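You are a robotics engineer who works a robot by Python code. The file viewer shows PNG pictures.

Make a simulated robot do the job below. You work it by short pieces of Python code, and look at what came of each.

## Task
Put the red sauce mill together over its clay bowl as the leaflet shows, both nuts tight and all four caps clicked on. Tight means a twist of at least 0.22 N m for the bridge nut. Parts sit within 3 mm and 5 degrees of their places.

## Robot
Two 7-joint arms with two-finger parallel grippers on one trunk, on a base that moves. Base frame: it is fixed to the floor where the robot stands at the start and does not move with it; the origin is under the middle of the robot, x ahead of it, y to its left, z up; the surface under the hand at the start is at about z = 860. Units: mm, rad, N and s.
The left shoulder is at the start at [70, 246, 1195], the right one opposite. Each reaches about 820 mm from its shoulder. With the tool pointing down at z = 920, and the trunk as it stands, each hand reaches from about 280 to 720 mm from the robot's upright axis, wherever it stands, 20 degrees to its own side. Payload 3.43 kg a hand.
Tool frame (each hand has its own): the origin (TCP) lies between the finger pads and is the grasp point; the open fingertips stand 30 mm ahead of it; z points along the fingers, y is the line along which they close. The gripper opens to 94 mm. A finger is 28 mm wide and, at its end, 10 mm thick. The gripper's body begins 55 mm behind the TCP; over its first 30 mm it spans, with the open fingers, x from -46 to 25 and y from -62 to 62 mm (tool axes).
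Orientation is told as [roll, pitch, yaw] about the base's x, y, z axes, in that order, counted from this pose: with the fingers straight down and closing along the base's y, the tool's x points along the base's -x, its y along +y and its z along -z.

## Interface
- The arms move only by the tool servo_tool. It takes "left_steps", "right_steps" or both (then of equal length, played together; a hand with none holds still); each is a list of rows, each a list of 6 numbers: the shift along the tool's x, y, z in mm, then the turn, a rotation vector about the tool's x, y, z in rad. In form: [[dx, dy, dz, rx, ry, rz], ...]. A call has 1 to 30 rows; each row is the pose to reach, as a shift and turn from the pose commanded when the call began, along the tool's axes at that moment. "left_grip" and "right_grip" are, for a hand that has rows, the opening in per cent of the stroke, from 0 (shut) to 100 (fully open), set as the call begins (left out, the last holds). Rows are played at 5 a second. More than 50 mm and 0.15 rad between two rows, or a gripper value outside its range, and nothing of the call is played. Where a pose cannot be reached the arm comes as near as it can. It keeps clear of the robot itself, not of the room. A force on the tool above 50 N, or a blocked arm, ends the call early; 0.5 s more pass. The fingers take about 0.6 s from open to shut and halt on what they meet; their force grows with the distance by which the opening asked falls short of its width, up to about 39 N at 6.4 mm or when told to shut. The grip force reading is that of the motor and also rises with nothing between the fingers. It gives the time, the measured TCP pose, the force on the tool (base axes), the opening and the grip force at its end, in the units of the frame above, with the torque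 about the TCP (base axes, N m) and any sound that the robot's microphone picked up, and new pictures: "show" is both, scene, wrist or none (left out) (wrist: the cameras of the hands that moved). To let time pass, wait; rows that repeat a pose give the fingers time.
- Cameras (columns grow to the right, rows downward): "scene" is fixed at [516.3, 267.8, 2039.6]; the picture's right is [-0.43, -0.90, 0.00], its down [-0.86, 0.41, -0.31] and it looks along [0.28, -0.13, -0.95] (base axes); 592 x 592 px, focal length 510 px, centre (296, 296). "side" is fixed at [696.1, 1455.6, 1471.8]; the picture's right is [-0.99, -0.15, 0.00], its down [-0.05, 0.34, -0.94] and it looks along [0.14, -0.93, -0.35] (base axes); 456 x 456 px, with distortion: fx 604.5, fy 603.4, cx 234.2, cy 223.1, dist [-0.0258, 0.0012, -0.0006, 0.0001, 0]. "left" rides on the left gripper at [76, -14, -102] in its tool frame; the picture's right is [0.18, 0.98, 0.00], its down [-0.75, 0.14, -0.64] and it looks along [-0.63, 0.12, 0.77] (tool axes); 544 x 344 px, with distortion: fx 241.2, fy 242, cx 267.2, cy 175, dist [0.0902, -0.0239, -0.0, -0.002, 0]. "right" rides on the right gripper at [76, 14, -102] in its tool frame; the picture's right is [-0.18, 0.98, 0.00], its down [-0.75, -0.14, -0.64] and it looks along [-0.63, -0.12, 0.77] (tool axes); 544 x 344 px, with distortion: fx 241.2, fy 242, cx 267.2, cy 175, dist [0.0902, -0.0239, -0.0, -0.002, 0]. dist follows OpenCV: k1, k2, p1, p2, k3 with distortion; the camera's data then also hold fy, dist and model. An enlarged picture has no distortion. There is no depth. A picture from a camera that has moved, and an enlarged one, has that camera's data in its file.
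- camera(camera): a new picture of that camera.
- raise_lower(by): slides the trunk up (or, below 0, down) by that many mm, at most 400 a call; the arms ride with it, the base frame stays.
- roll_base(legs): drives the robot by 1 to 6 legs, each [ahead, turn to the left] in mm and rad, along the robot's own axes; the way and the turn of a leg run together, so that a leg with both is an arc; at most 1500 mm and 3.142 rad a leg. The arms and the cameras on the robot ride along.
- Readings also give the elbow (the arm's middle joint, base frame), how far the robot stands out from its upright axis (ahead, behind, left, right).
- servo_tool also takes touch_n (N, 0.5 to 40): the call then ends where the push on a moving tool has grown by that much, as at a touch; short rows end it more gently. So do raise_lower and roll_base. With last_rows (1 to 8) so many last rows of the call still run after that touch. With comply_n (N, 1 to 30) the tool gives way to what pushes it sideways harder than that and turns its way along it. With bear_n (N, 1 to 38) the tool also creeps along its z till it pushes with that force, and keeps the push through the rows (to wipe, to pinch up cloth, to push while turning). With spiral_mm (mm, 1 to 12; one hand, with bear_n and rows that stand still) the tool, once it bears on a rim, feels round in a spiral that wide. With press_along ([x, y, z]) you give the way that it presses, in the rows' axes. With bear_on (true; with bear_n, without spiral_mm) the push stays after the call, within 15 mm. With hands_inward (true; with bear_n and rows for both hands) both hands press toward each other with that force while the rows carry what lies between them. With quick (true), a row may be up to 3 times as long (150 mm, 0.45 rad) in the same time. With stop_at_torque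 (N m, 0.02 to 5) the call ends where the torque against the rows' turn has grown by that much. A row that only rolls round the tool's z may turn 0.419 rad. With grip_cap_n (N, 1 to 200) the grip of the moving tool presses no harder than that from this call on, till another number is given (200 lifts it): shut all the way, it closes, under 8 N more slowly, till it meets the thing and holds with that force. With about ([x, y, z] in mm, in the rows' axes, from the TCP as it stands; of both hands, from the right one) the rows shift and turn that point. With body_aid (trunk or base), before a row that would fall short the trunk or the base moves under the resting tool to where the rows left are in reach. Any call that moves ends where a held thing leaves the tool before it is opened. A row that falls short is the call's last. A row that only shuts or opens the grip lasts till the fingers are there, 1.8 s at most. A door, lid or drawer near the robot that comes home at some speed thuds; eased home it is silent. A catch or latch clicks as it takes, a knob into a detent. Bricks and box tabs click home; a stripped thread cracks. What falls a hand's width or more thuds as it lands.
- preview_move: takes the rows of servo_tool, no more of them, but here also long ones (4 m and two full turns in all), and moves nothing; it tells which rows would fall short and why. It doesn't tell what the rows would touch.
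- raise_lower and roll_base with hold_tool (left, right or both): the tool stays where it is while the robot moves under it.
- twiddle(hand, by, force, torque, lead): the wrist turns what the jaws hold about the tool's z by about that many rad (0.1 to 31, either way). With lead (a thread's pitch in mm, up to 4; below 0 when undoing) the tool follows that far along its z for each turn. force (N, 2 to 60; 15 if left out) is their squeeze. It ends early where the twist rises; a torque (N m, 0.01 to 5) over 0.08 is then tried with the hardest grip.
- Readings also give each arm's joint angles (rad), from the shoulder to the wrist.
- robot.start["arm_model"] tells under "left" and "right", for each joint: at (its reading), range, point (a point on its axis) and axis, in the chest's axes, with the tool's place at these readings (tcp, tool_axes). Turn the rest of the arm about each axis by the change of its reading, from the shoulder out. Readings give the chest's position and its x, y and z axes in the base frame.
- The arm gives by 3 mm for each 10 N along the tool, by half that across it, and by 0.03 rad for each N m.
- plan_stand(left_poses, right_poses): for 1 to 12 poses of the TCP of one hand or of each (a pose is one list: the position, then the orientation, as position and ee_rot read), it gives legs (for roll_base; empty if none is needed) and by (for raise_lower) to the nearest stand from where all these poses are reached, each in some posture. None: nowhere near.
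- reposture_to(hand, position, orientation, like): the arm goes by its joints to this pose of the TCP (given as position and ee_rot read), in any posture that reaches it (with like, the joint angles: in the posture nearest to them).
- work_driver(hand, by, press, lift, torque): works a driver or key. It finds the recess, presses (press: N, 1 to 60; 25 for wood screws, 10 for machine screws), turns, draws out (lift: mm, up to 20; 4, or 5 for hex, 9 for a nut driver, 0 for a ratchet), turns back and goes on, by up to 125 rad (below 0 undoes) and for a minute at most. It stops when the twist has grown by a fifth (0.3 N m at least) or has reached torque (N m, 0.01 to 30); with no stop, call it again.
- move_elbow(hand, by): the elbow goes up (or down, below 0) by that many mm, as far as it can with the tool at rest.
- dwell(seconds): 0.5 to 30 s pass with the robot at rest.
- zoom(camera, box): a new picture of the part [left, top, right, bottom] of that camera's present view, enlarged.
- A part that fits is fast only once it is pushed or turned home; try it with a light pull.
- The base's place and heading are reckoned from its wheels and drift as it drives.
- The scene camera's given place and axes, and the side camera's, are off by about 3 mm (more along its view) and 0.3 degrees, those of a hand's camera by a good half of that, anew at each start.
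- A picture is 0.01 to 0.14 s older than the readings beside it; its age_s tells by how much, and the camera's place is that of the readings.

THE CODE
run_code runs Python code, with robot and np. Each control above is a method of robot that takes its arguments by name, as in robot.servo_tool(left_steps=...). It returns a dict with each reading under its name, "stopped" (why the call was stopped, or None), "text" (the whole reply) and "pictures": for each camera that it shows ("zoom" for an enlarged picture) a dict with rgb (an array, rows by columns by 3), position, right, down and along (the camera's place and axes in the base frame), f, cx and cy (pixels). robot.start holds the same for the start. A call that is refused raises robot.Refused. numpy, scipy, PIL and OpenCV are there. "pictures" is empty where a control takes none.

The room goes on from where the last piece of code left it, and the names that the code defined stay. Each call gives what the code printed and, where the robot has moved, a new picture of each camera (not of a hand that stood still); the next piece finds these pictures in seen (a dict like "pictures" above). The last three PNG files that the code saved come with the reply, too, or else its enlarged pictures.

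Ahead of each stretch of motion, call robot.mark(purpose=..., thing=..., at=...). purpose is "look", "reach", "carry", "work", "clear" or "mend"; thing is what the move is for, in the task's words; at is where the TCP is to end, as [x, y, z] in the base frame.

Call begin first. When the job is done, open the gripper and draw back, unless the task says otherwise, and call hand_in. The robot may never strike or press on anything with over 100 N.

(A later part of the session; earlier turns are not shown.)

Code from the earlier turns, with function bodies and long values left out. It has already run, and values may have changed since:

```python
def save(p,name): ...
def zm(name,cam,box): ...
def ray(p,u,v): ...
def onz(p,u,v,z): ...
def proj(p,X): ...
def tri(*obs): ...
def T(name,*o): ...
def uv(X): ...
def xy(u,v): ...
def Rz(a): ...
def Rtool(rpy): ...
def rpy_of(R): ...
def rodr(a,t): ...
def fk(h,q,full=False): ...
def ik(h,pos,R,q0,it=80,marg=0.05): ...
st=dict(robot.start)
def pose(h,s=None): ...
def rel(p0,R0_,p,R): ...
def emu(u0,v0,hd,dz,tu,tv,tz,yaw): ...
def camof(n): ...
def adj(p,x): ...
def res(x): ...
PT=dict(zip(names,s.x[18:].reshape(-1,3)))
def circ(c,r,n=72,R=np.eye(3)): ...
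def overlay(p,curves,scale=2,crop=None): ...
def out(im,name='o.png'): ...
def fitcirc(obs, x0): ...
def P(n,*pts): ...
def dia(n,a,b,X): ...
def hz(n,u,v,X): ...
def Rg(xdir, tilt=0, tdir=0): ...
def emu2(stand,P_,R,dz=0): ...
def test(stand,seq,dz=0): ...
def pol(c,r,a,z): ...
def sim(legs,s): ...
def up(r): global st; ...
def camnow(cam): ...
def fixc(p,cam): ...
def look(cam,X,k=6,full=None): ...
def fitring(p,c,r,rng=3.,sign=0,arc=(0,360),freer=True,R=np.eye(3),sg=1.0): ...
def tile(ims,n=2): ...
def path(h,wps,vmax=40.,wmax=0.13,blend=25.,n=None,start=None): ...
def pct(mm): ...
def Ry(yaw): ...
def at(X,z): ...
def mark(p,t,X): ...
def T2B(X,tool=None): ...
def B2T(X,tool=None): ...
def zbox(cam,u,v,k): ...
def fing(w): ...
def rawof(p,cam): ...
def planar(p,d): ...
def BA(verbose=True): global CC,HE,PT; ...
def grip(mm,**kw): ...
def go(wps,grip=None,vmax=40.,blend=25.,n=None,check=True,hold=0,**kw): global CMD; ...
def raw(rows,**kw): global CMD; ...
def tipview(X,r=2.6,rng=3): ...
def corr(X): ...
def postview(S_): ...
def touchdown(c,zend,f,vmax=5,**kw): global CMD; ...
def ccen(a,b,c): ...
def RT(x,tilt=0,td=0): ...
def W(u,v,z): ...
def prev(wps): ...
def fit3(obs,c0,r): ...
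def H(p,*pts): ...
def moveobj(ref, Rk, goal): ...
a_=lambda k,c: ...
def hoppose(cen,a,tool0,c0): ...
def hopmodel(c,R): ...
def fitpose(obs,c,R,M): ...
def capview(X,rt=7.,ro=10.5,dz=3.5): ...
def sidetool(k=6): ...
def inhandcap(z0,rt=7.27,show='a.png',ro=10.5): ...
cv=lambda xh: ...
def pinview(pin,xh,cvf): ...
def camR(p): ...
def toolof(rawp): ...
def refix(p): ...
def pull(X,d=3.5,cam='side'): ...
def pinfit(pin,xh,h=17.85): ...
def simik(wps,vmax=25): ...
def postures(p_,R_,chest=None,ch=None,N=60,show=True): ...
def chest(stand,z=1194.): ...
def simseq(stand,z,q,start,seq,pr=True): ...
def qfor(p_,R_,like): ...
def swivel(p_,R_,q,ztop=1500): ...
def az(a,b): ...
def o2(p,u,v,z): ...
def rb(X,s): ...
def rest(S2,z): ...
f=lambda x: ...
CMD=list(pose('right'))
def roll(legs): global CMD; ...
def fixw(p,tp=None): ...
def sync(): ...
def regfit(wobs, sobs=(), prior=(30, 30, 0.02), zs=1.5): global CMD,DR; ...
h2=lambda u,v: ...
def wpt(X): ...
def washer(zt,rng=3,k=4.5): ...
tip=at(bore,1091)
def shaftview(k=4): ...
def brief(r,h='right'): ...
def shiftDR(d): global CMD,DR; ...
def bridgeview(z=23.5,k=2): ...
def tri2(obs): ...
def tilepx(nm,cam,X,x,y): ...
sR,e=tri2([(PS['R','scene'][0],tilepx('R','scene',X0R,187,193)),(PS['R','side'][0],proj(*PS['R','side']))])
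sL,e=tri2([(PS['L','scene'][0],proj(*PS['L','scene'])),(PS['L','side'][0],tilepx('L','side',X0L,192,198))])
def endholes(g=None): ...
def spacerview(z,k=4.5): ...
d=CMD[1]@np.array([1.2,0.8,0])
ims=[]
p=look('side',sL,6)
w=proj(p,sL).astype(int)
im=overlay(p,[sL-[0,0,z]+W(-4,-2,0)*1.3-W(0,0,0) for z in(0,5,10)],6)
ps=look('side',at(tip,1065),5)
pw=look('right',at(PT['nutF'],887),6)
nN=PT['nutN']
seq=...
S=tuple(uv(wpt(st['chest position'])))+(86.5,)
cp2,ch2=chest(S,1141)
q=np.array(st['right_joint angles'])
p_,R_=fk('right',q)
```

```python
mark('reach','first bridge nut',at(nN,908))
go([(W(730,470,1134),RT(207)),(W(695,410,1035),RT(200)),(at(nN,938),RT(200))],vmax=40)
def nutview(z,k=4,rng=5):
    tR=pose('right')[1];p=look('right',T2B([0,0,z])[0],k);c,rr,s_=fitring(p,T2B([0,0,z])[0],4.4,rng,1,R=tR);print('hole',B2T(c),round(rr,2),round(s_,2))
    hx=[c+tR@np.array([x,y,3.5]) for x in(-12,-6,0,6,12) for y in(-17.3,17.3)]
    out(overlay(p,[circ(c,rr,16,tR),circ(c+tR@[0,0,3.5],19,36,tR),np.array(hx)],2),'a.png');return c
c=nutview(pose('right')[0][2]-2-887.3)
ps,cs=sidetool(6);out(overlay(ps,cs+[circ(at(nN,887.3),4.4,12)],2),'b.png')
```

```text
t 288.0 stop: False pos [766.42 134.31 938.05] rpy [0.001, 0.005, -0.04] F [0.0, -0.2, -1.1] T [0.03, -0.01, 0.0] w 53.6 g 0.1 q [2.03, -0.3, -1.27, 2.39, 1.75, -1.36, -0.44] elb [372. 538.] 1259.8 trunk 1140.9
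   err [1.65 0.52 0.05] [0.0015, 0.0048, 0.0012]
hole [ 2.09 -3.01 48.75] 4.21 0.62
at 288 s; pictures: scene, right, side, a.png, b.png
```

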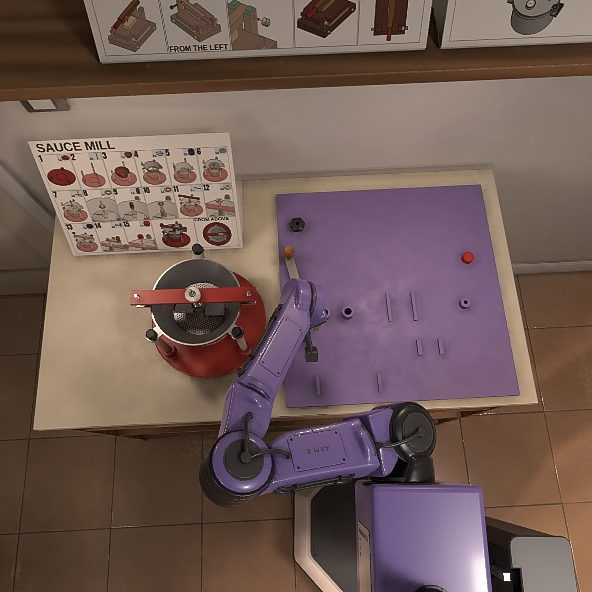

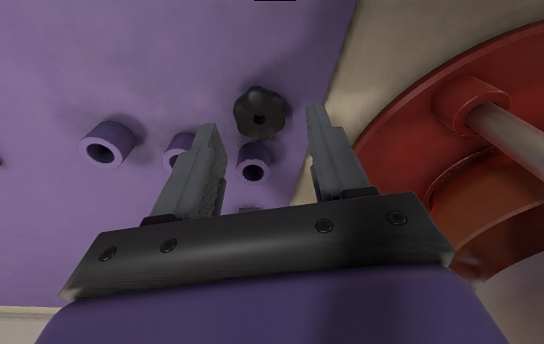

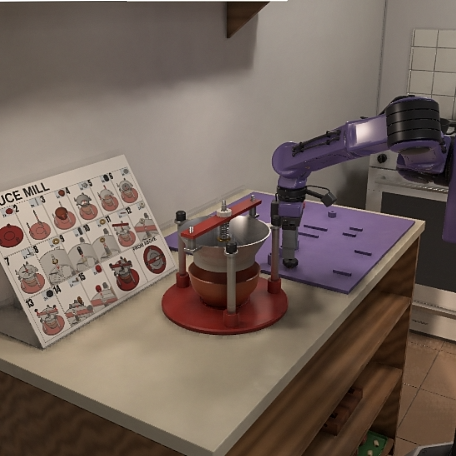

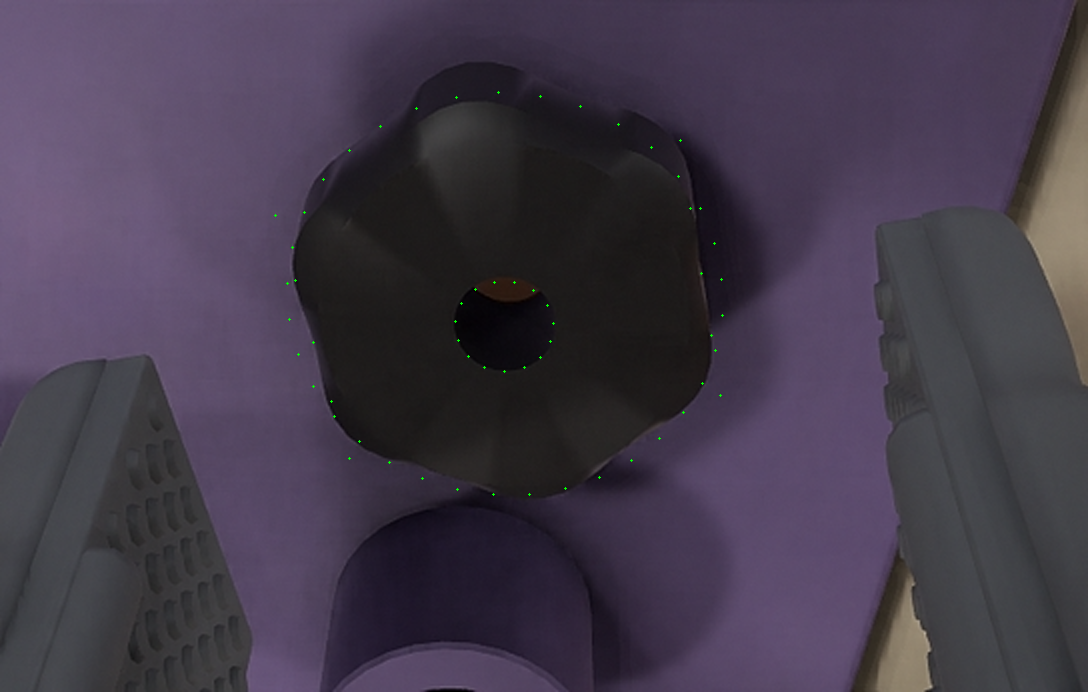

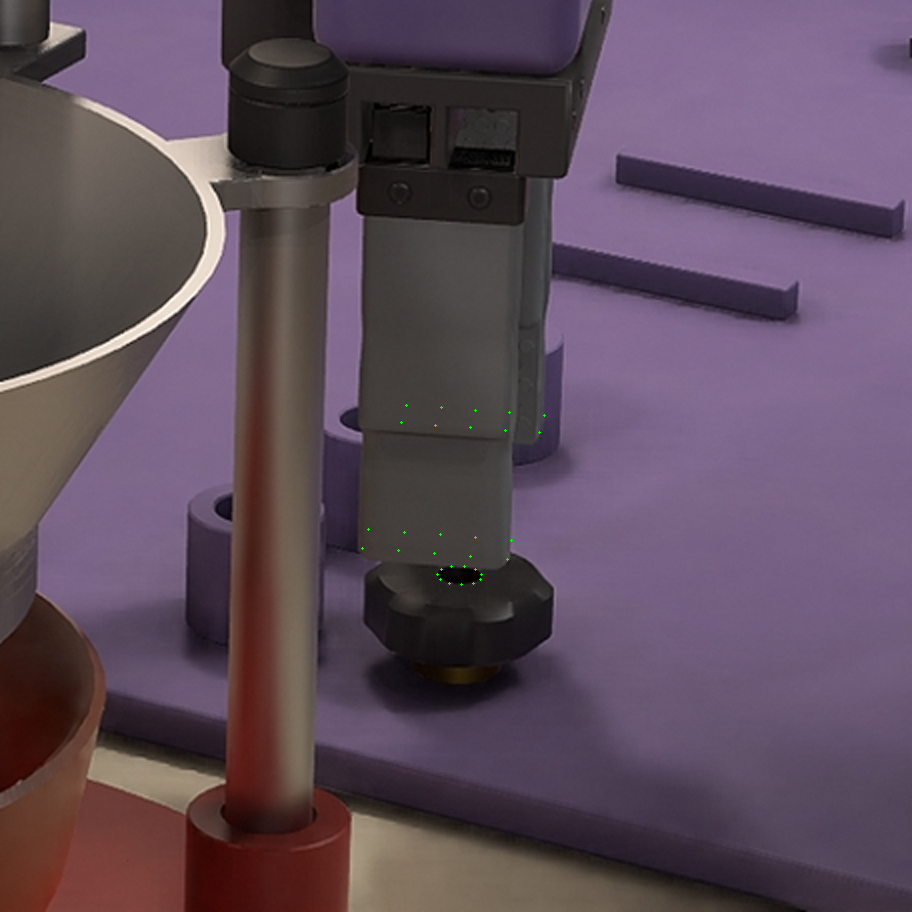

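```python
go([(at(corr(c),CMD[0][2]-8),None),(at(corr(c),904.5),None)],vmax=12,blend=4)
c=nutview(pose('right')[0][2]-2-887.3,rng=3)
ps,cs=sidetool(6);out(overlay(ps,cs+[circ(at(nN,887.3),4.4,12)],2),'b.png')
```

```text
t 289.4 stop: False pos [763.59 130.5  905.42] rpy [0.002, 0.005, -0.041] F [-0.5, 0.1, -0.4] T [0.04, -0.03, 0.0] w 53.6 g 0.0 q [1.98, -0.25, -1.19, 2.39, 1.84, -1.31, -0.52] elb [381. 544.] 1242.2 trunk 1139.6
   err [ 1.26 -0.45  0.92] [0.0022, 0.005, 0.0004]
hole [-1.01  1.56 16.12] 4.31 0.86
at 289 s; pictures: scene, right, side, a.png, b.png
```

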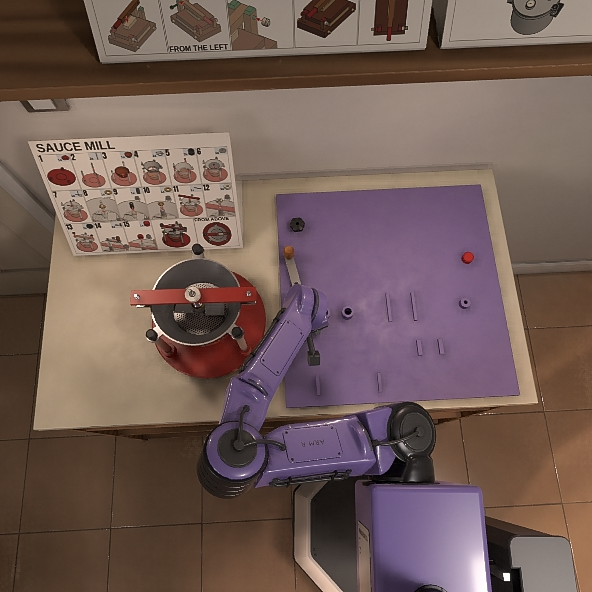

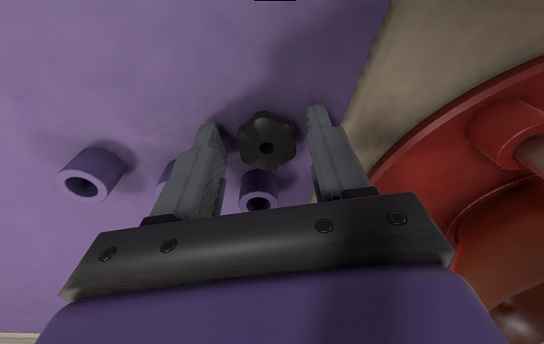

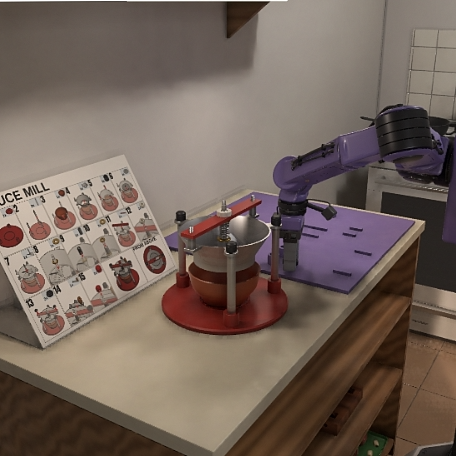

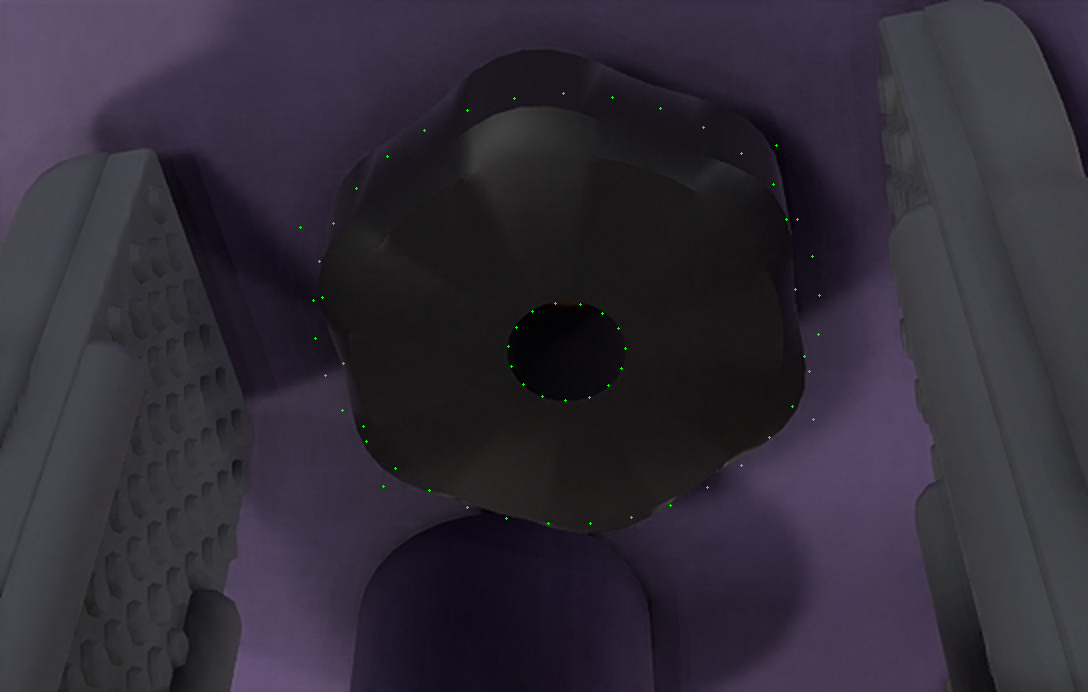

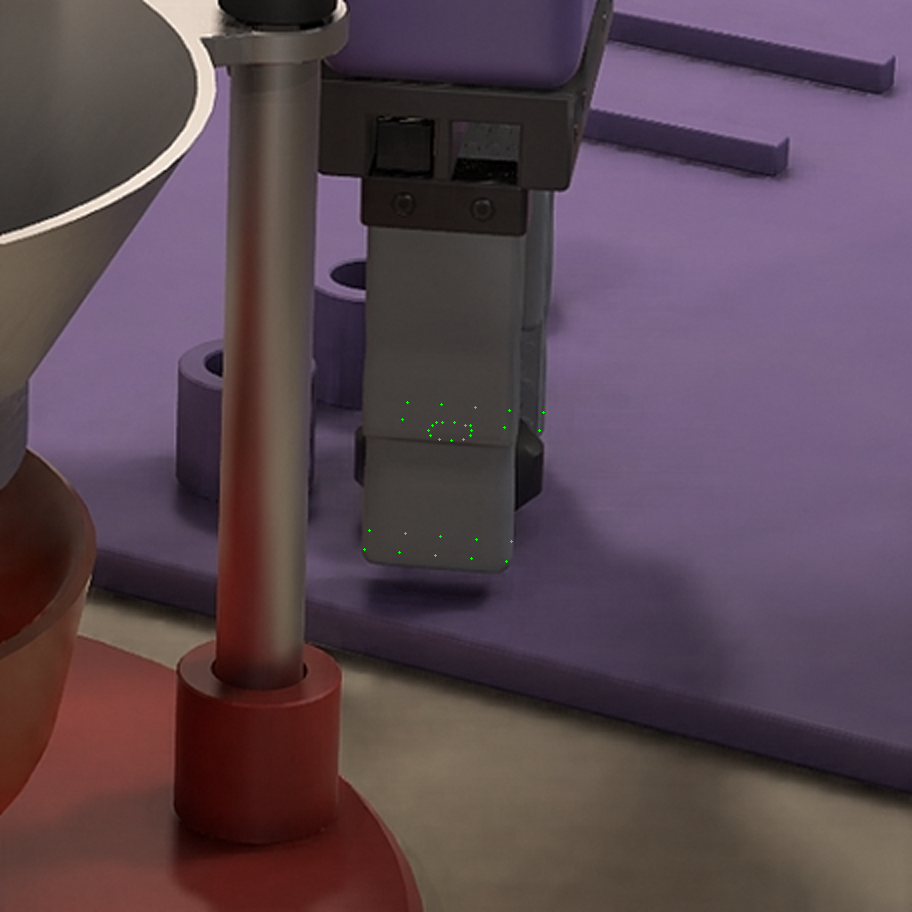

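```python
raw([[-0.7,1.0,0,0,0,0]]*5,right_grip=0,grip_cap_n=25)
c=nutview(15.7,rng=3)
ps,cs=sidetool(6);out(overlay(ps,cs+[circ(at(nN,887.3),4.4,12)],2),'b.png')
```

```text
t 290.5 stop: False pos [764.43 131.24 906.23] rpy [0.001, 0.004, -0.041] F [-0.4, -0.1, -0.2] T [0.0, 0.02, 0.0] w 35.7 g 23.3 q [1.98, -0.25, -1.19, 2.39, 1.84, -1.3, -0.51] elb [379. 543.] 1242.0 trunk 1139.6
hole [-0.61 -0.07 15.7 ] 4.31 0.79
at 291 s; pictures: scene, right, side, a.png, b.png
```

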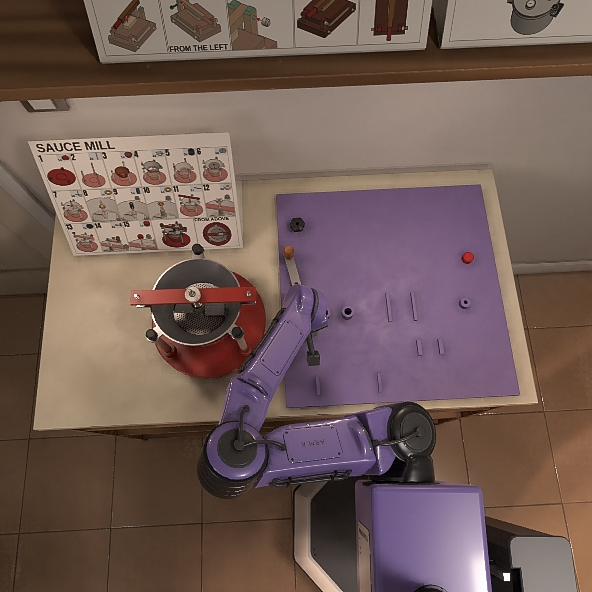

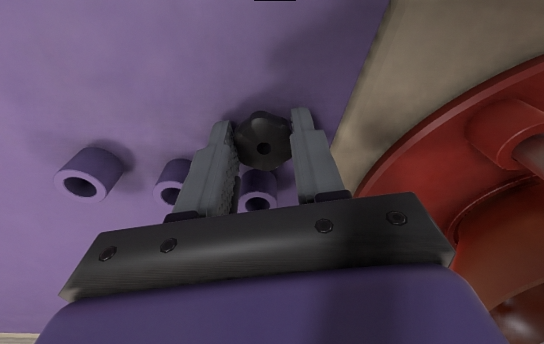

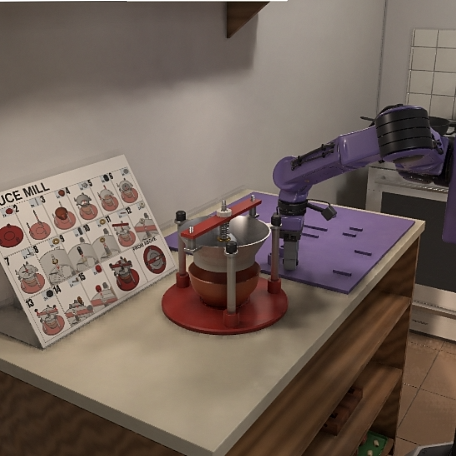

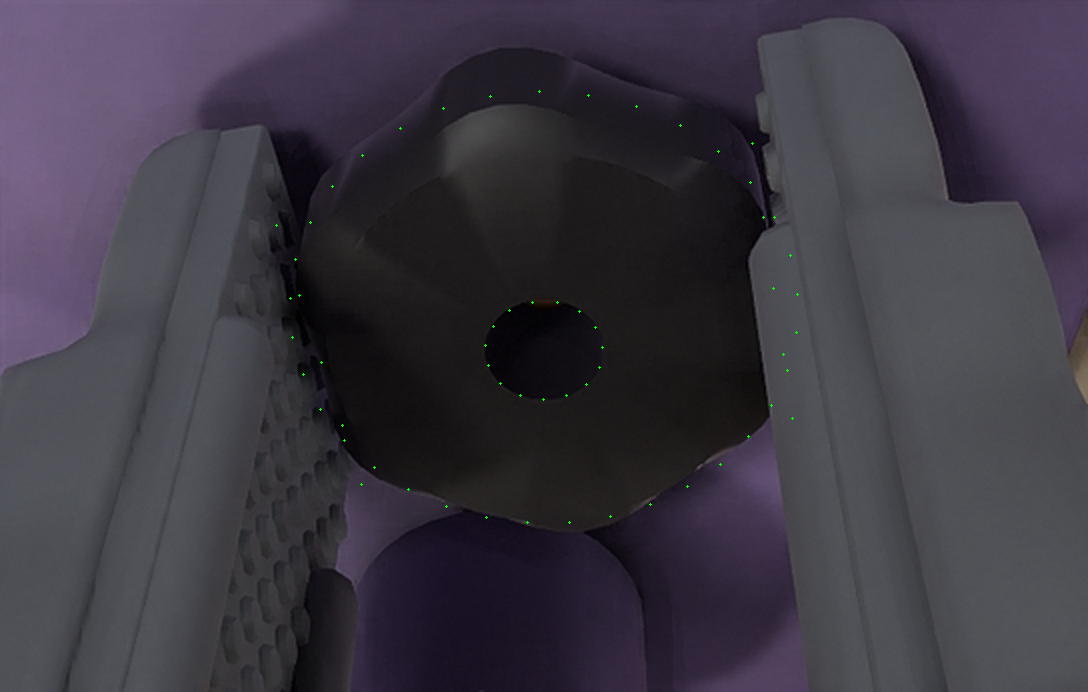

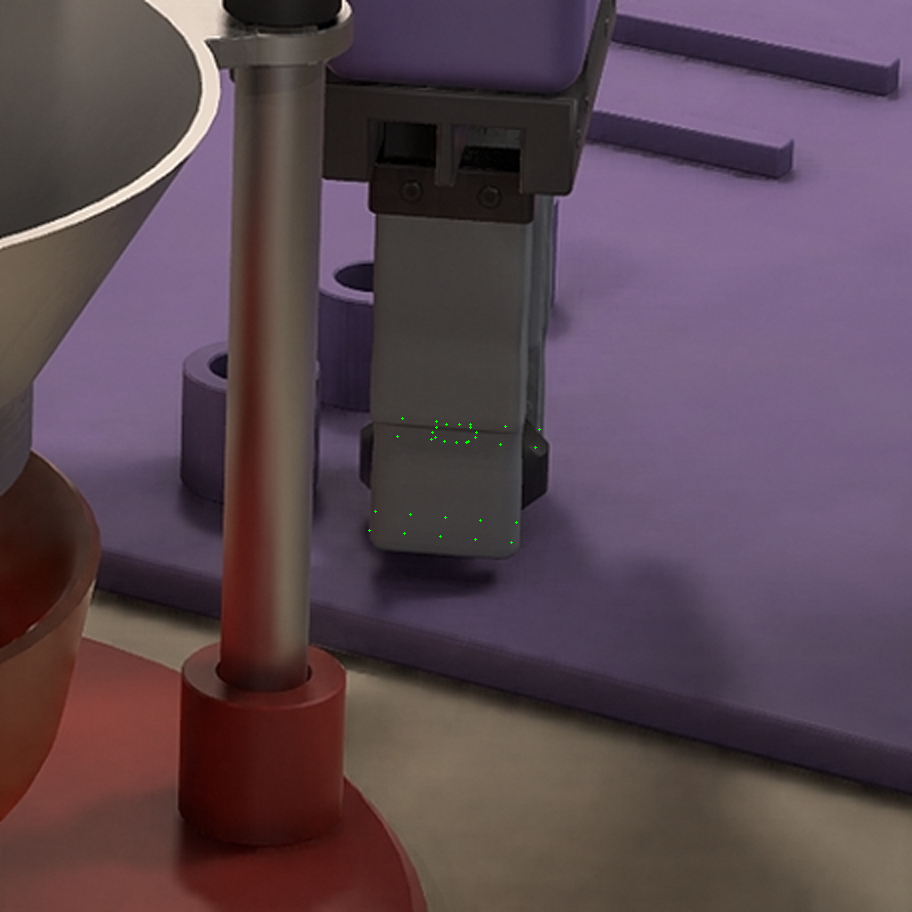

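```python
mark('carry','first bridge nut',at(sR,1108))
wp=[(at(CMD[0],950),RT(205)),(W(700,415,1075),RT(270)),(W(708,470,1150),RT(325)),(at(sR,1148),RT(368))]
go(wp,vmax=38)
def studview(S,k=3.2):
    pw=look('right',T2B([0,0,50])[0],k);ps=look('side',at(S,1090),6)
    ax=T2B([[-0.6,0,z] for z in range(35,110,5)])
    out(overlay(pw,[ax,circ(S,3,10)],2),'a.png');out(overlay(ps,sidetool()[1]+[ax,circ(S,3,10)],2),'c.png');return pw,ps
pw,ps=studview(sR)
```

```text
t 296.2 stop: False pos [ 847.33  215.18 1148.38] rpy [-0.0, -0.002, 2.892] F [-0.7, 0.6, -0.4] T [0.02, -0.01, 0.0] w 35.7 g 22.8 q [2.33, -0.3, -1.46, 1.81, 1.43, -1.85, -2.64] elb [367. 488.] 1334.2 trunk 1139.9
   err [ 0.28 -1.08  0.38] [0.0006, 0.0017, 0.0006]
at 296 s; pictures: scene, right, side, a.png, c.png
```

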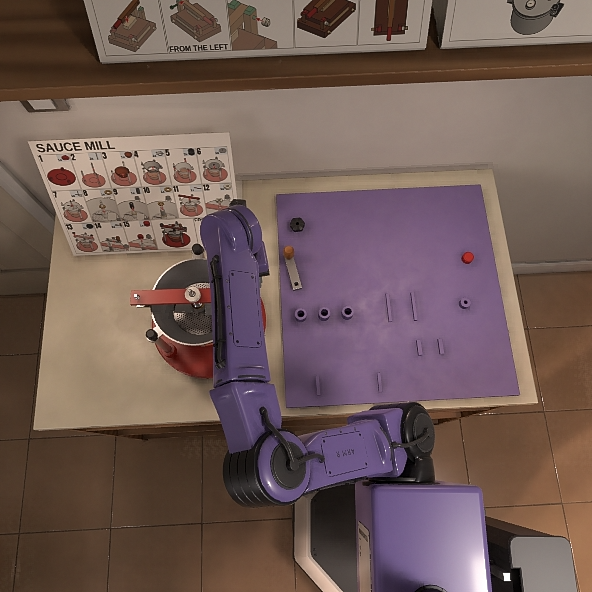

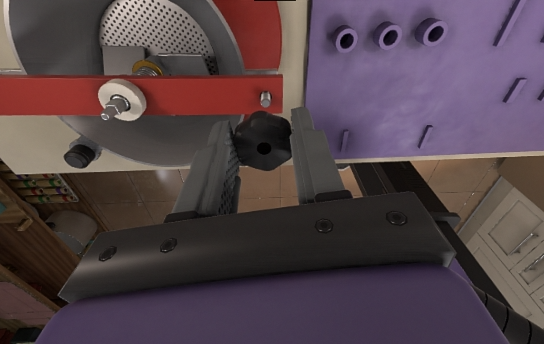

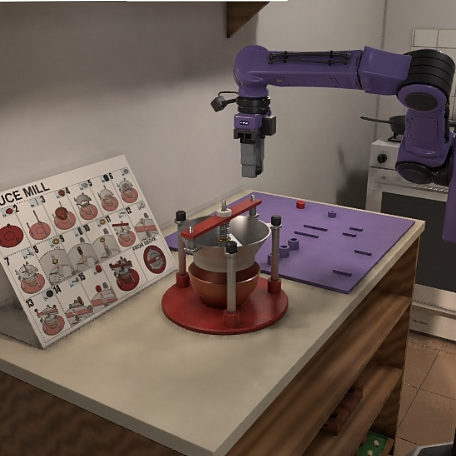

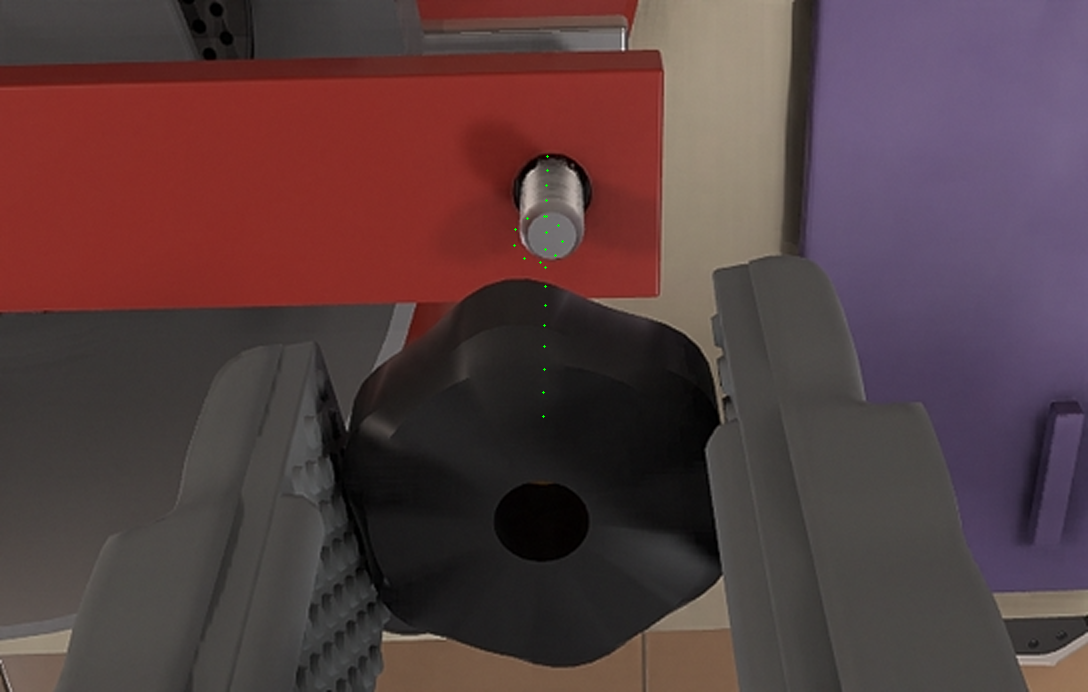

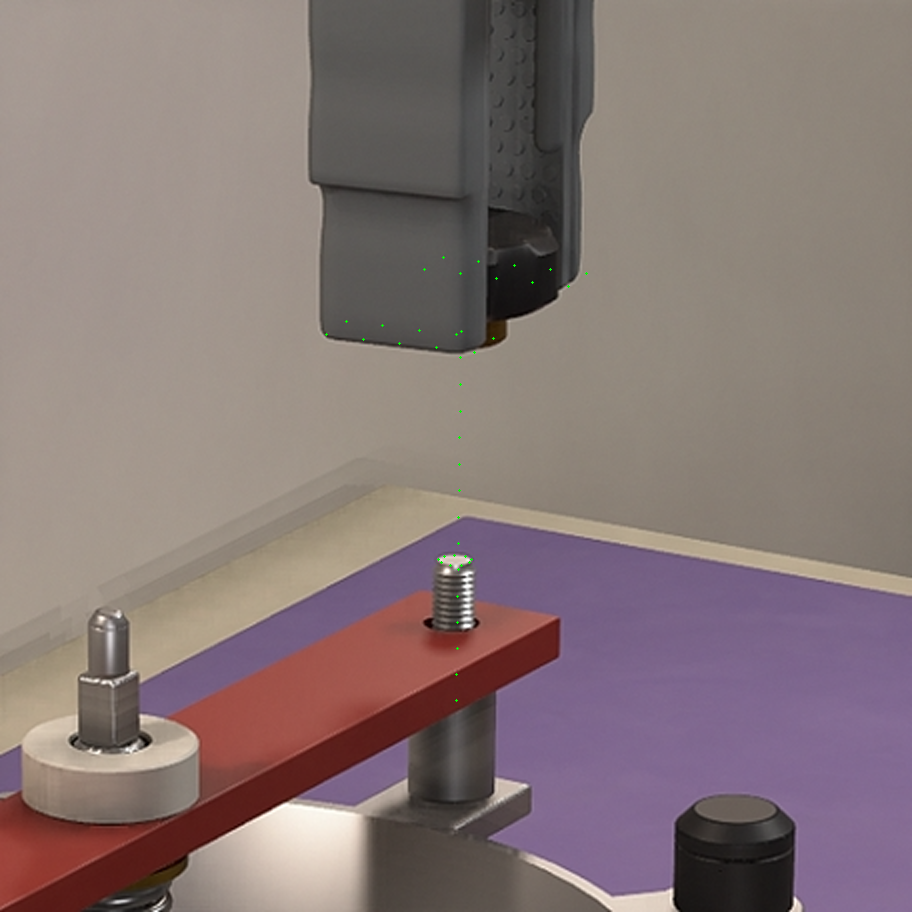

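```python
def ont(p,u,v,zt):
    o,d=ray(p,*h2(u,v));o=B2T(o);d=d@pose('right')[1];return o+d*(zt-o[2])/d[2]
s_t=ont(pw,552,235,77.2);k1=ont(pw,663,70,77.2+12.3);k2=ont(pw,660,296,77.2+12.3);k3=ont(pw,100,84,77.2+12.3);hh=ont(pw,553,190,77.2+12.3)
print(s_t,k1-s_t,k2-s_t,k3-s_t,hh-s_t)
K1=T2B(k1)[0]-T2B(s_t)[0]
d=CMD[1]@np.array([s_t[0]+0.6,s_t[1],0])
go([(at(CMD[0]+d,1112.5),None)],vmax=14)
pw,ps=studview(sR)
```

```text
[ 0.07  0.94 77.2 ] [12.77 16.18 12.3 ] [-16.32  11.45  12.3 ] [ 24.06 -51.46  12.3 ] [ 0.62  0.22 12.3 ]
t 297.7 stop: False pos [ 849.66  214.2  1114.27] rpy [0.002, -0.001, 2.892] F [0.1, -0.3, -0.7] T [-0.01, 0.0, 0.0] w 35.7 g 22.6 q [2.26, -0.3, -1.44, 1.87, 1.46, -1.77, -2.72] elb [367. 502.] 1318.5 trunk 1140.1
   err [ 2.19 -0.99  1.77] [-0.0016, 0.0012, 0.0007]
at 298 s; pictures: scene, right, side, a.png, c.png
```

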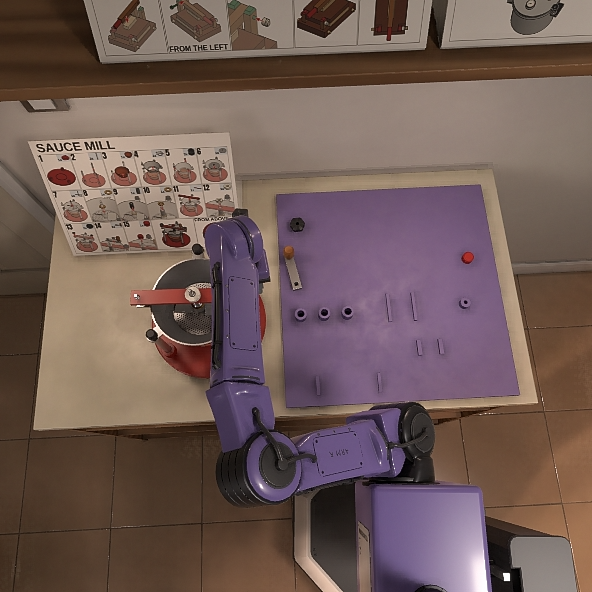

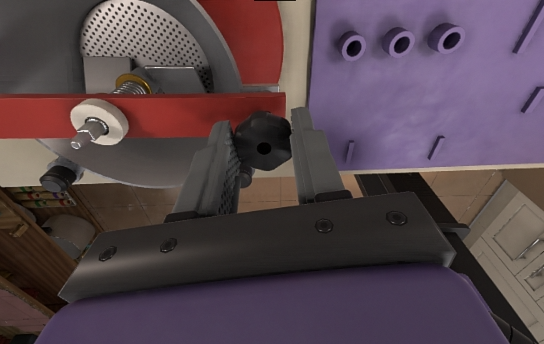

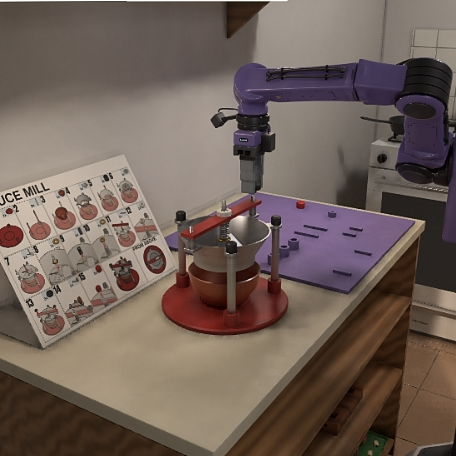

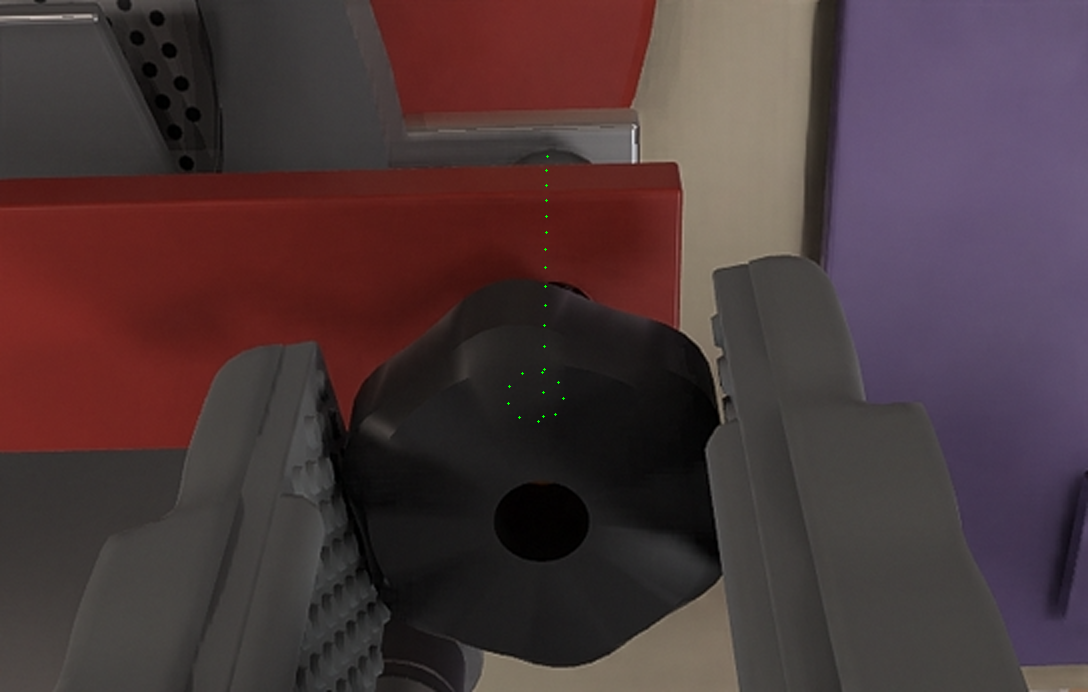

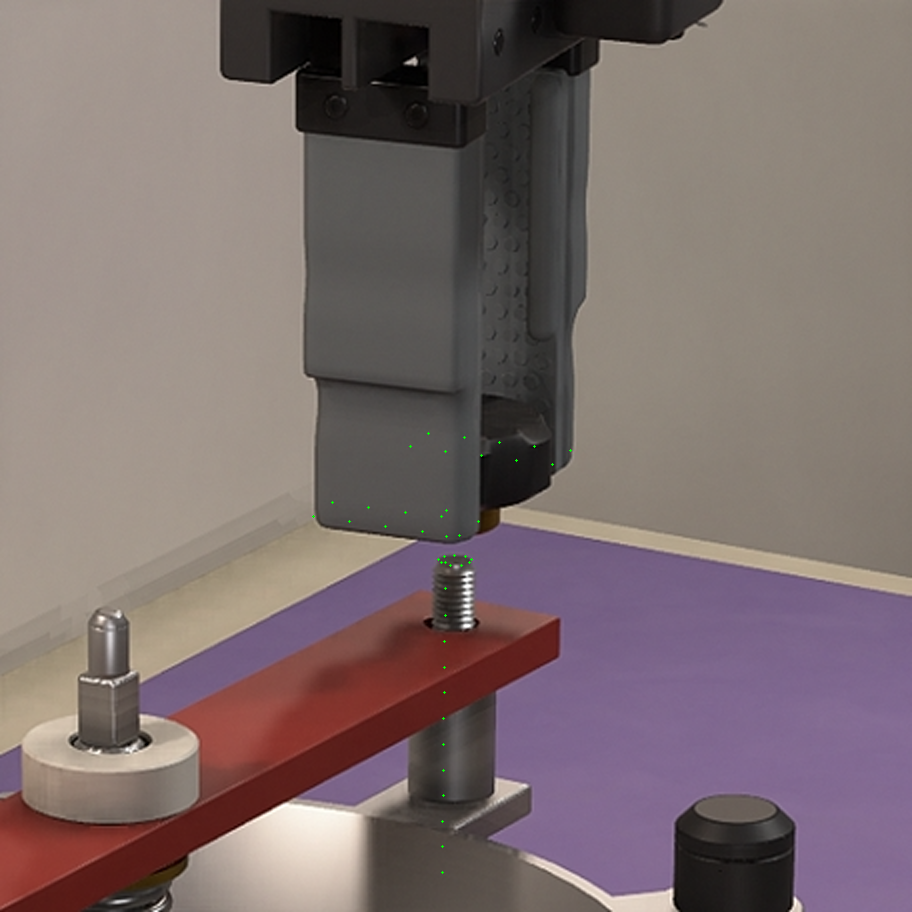

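```python
k1n=ont(pw,683,188,54.5);print(k1n-(k1-s_t), ont(pw,100,205,54.5))
```

```text
[-0.58  1.1  42.2 ] [ 21.93 -43.09  54.5 ]
at 298 s; pictures: none, as the robot has not moved
```

```python
d=CMD[1]@np.array([-0.55,1.15,0])
touchdown(CMD[0]+d,1100,3,vmax=3)
pw,ps=studview(sR)
```

```text
t 299.6 stop: False pos [ 847.83  213.34 1100.87] rpy [0.0, -0.002, 2.89] F [0.0, -0.1, -0.9] T [0.01, 0.02, -0.01] w 35.7 g 22.8 q [2.25, -0.3, -1.42, 1.9, 1.46, -1.74, -2.74] elb [366. 501.] 1318.8 trunk 1140.1
   err [ 1.18 -0.88  0.87] [0.0003, 0.0017, -0.0007]
at 300 s; pictures: scene, right, side, a.png, c.png
```

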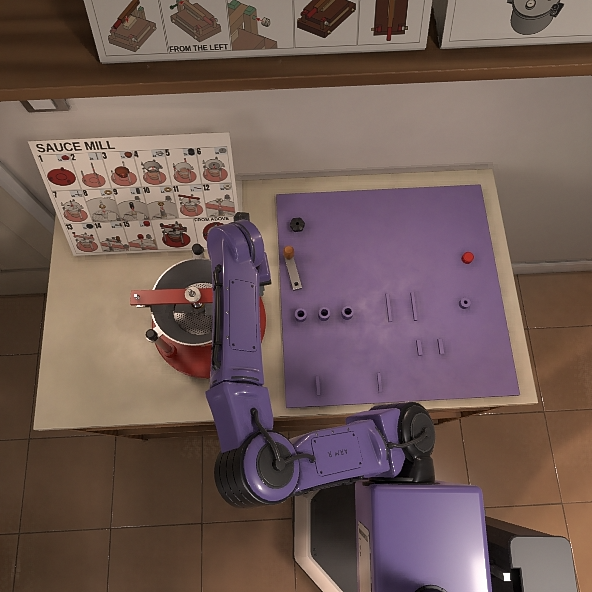

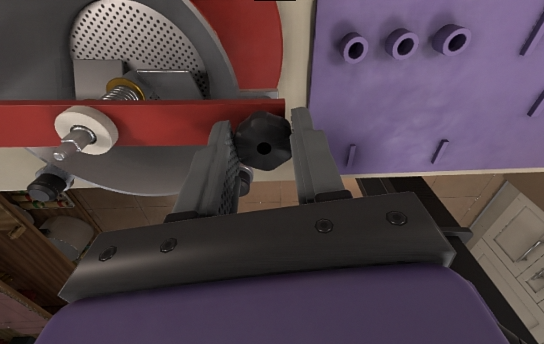

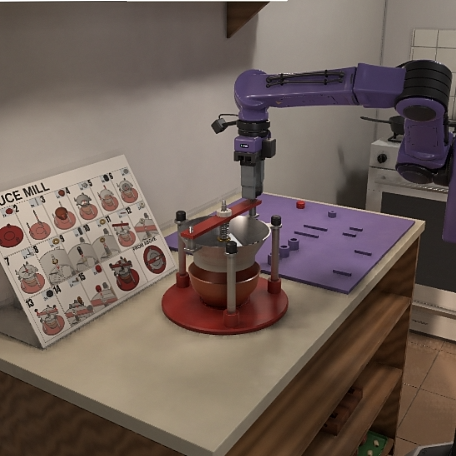

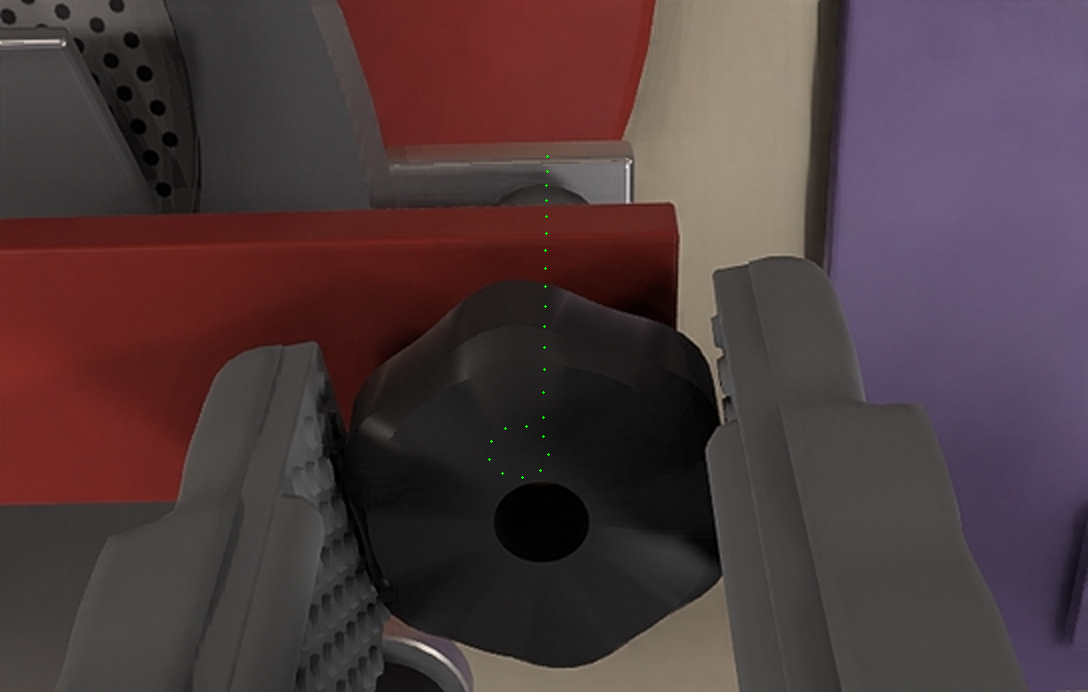

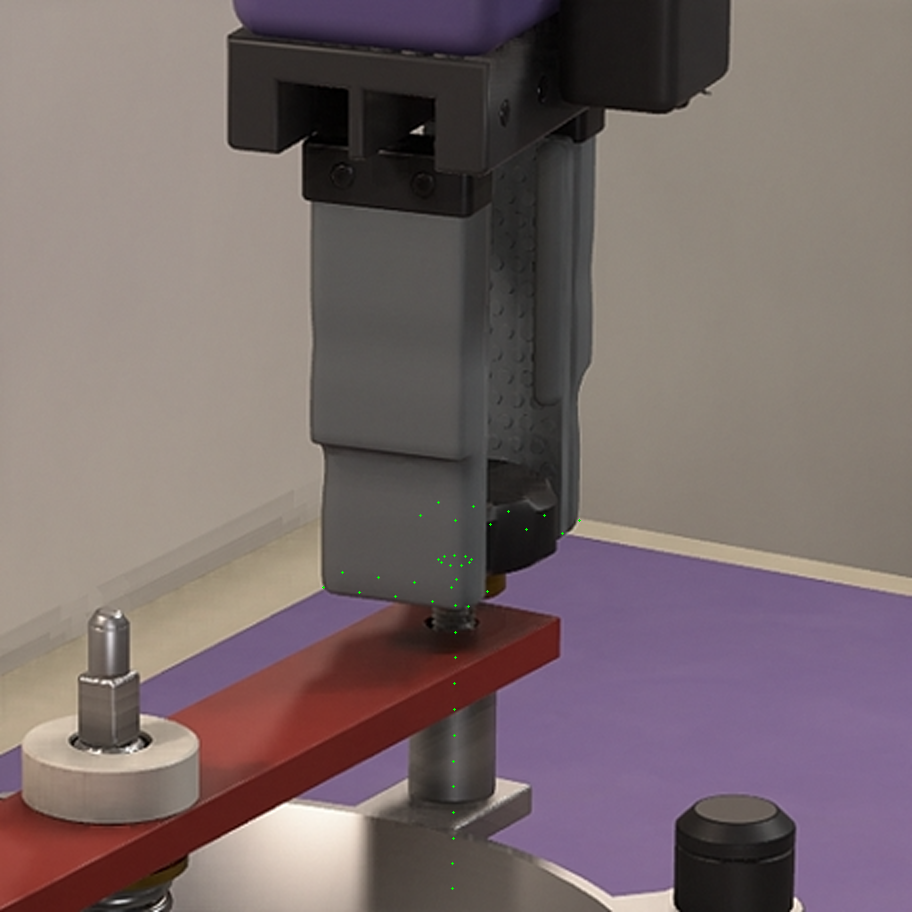

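```python
touchdown(CMD[0],1092,3,vmax=2)
pw,ps=studview(sR)
```

```text
t 300.8 stop: True pos [ 847.87  212.53 1099.51] rpy [0.002, -0.001, 2.891] F [0.0, 0.5, 0.8] T [0.03, -0.01, 0.07] w 35.7 g 22.6 q [2.25, -0.3, -1.42, 1.9, 1.46, -1.73, -2.74] elb [364. 502.] 1317.1 trunk 1140.1
   > stopped in row 4 (right hand): the force on the tool changed by as much as was asked; the commanded pose now lies on the row's line, as far along as the tool got
   (cmd rebased)
at 301 s; pictures: scene, side, a.png, c.png
```

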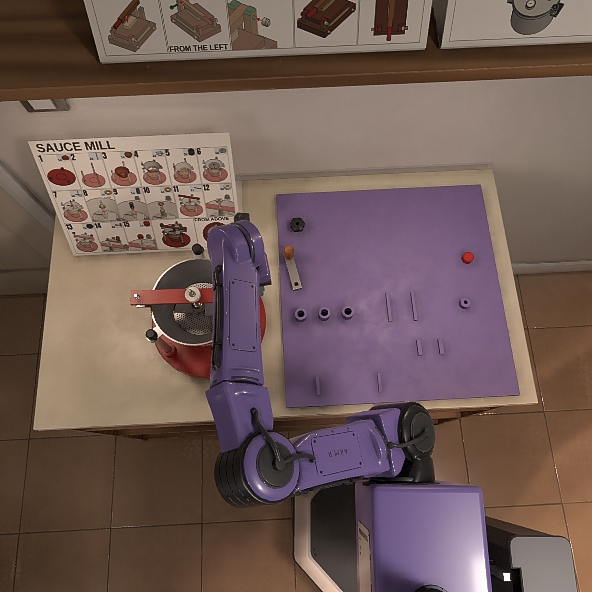

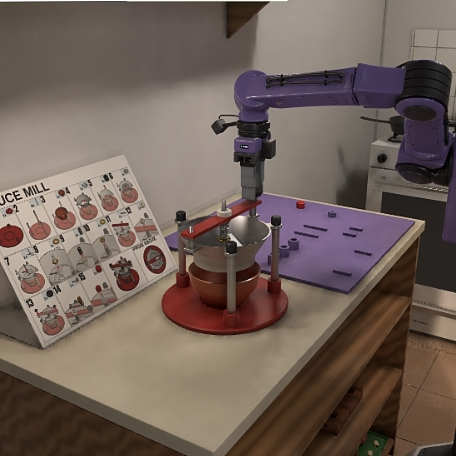

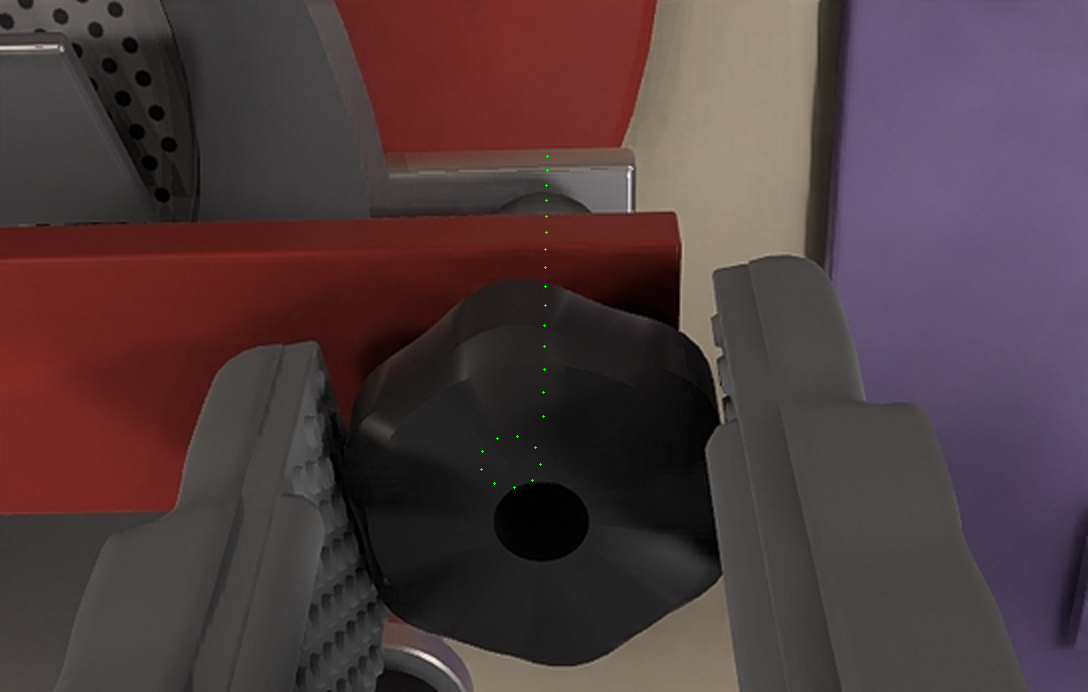

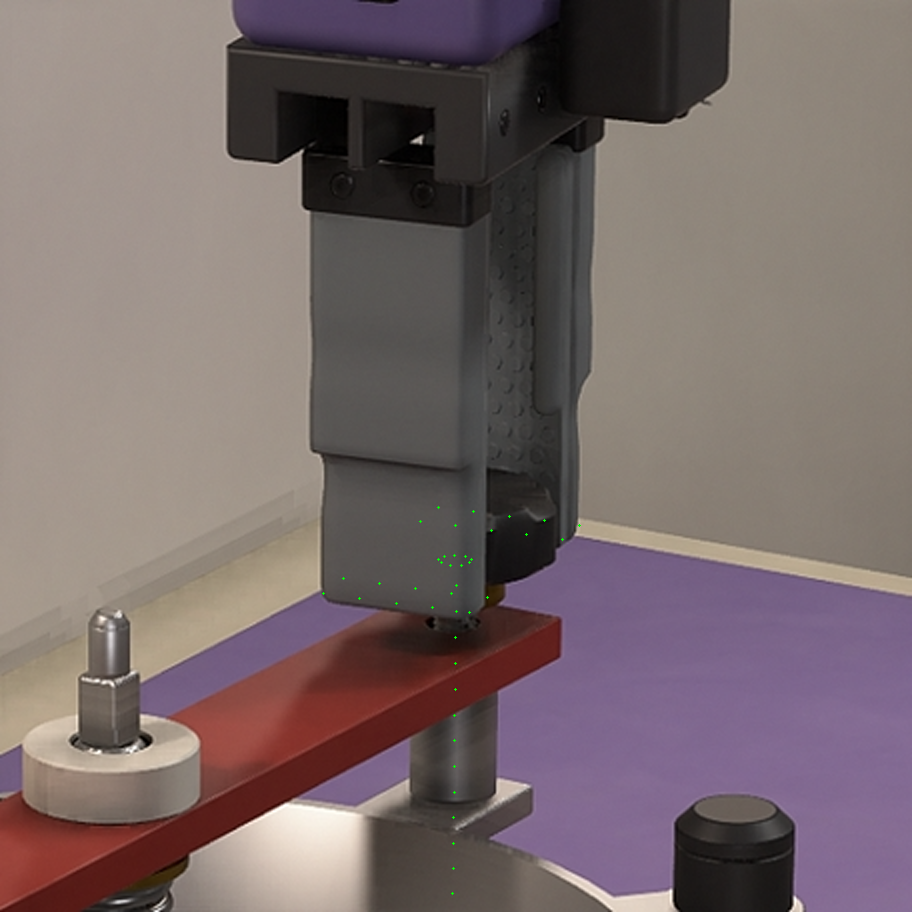

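```python
mark('work','first bridge nut',at(CMD[0],1096))
r=up(robot.twiddle(hand='right',by=26,force=15,torque=0.32,lead=1.25));brief(r);CMD=list(pose('right'))
print(r['text'][:1500])
pw,ps=studview(sR)
```

```text
t 359.2 stop: False pos [ 846.45  214.81 1096.63] rpy [-0.0, 0.0, -2.521] F [0.3, 0.2, -0.9] T [-0.03, 0.01, 0.01] w 55.3 g 0.0 q [2.59, -0.2, -1.12, 1.91, 1.04, -1.44, 2.77] elb [386. 437.] 1381.1 trunk 1141.2
   > fingers rolled: 14.835
   > strokes: 6
t: 359.2
left_position: [-10.0, 625.6, 1142.1]
left_ee_rot: [-0.001, 0.0, 1.139]
left_ft_force: [-0.5, 0.6, 0.6]
left_mean force: [0.07, 0.09, 0.01]
left_wrist_torque: [0.0, 0.02, 0.02]
left_width: 94.1
left_grasp_force: 0.1
left_joint angles: [2.967, -0.335, -0.813, 2.044, 0.805, -1.477, -0.504]
left_elbow: [135.4, 333.7, 1412.0]
right_position: [848.9, 229.6, 1095.8]
right_ee_rot: [0.0, -0.001, -2.497]
right_ft_force: [0.3, 0.2, -0.9]
right_mean force: [0.23, -0.35, 0.01]
right_wrist_torque: [-0.03, 0.01, 0.01]
right_width: 55.3
right_grasp_force: 0.0
right_joint angles: [2.587, -0.201, -1.121, 1.908, 1.037, -1.442, 2.772]
right_elbow: [523.6, 257.6, 1381.1]
trunk travel left (down, up): [-721.0, 119.0]
robot x, y, heading: [235.2, 135.1, 1.142]
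stands out: [428.0, 272.0, 488.0, 593.0]
chest position: [234.5, 135.5, 1141.2]
chest axes: [[0.4175, 0.9087, 0.0001], [-0.9087, 0.4175, 0.0001], [0.0001, -0.0001, 1.0]]
stops so far: 2
fingers rolled: 14.835
strokes: 6
at 359 s; pictures: scene, right, side, a.png, c.png
```

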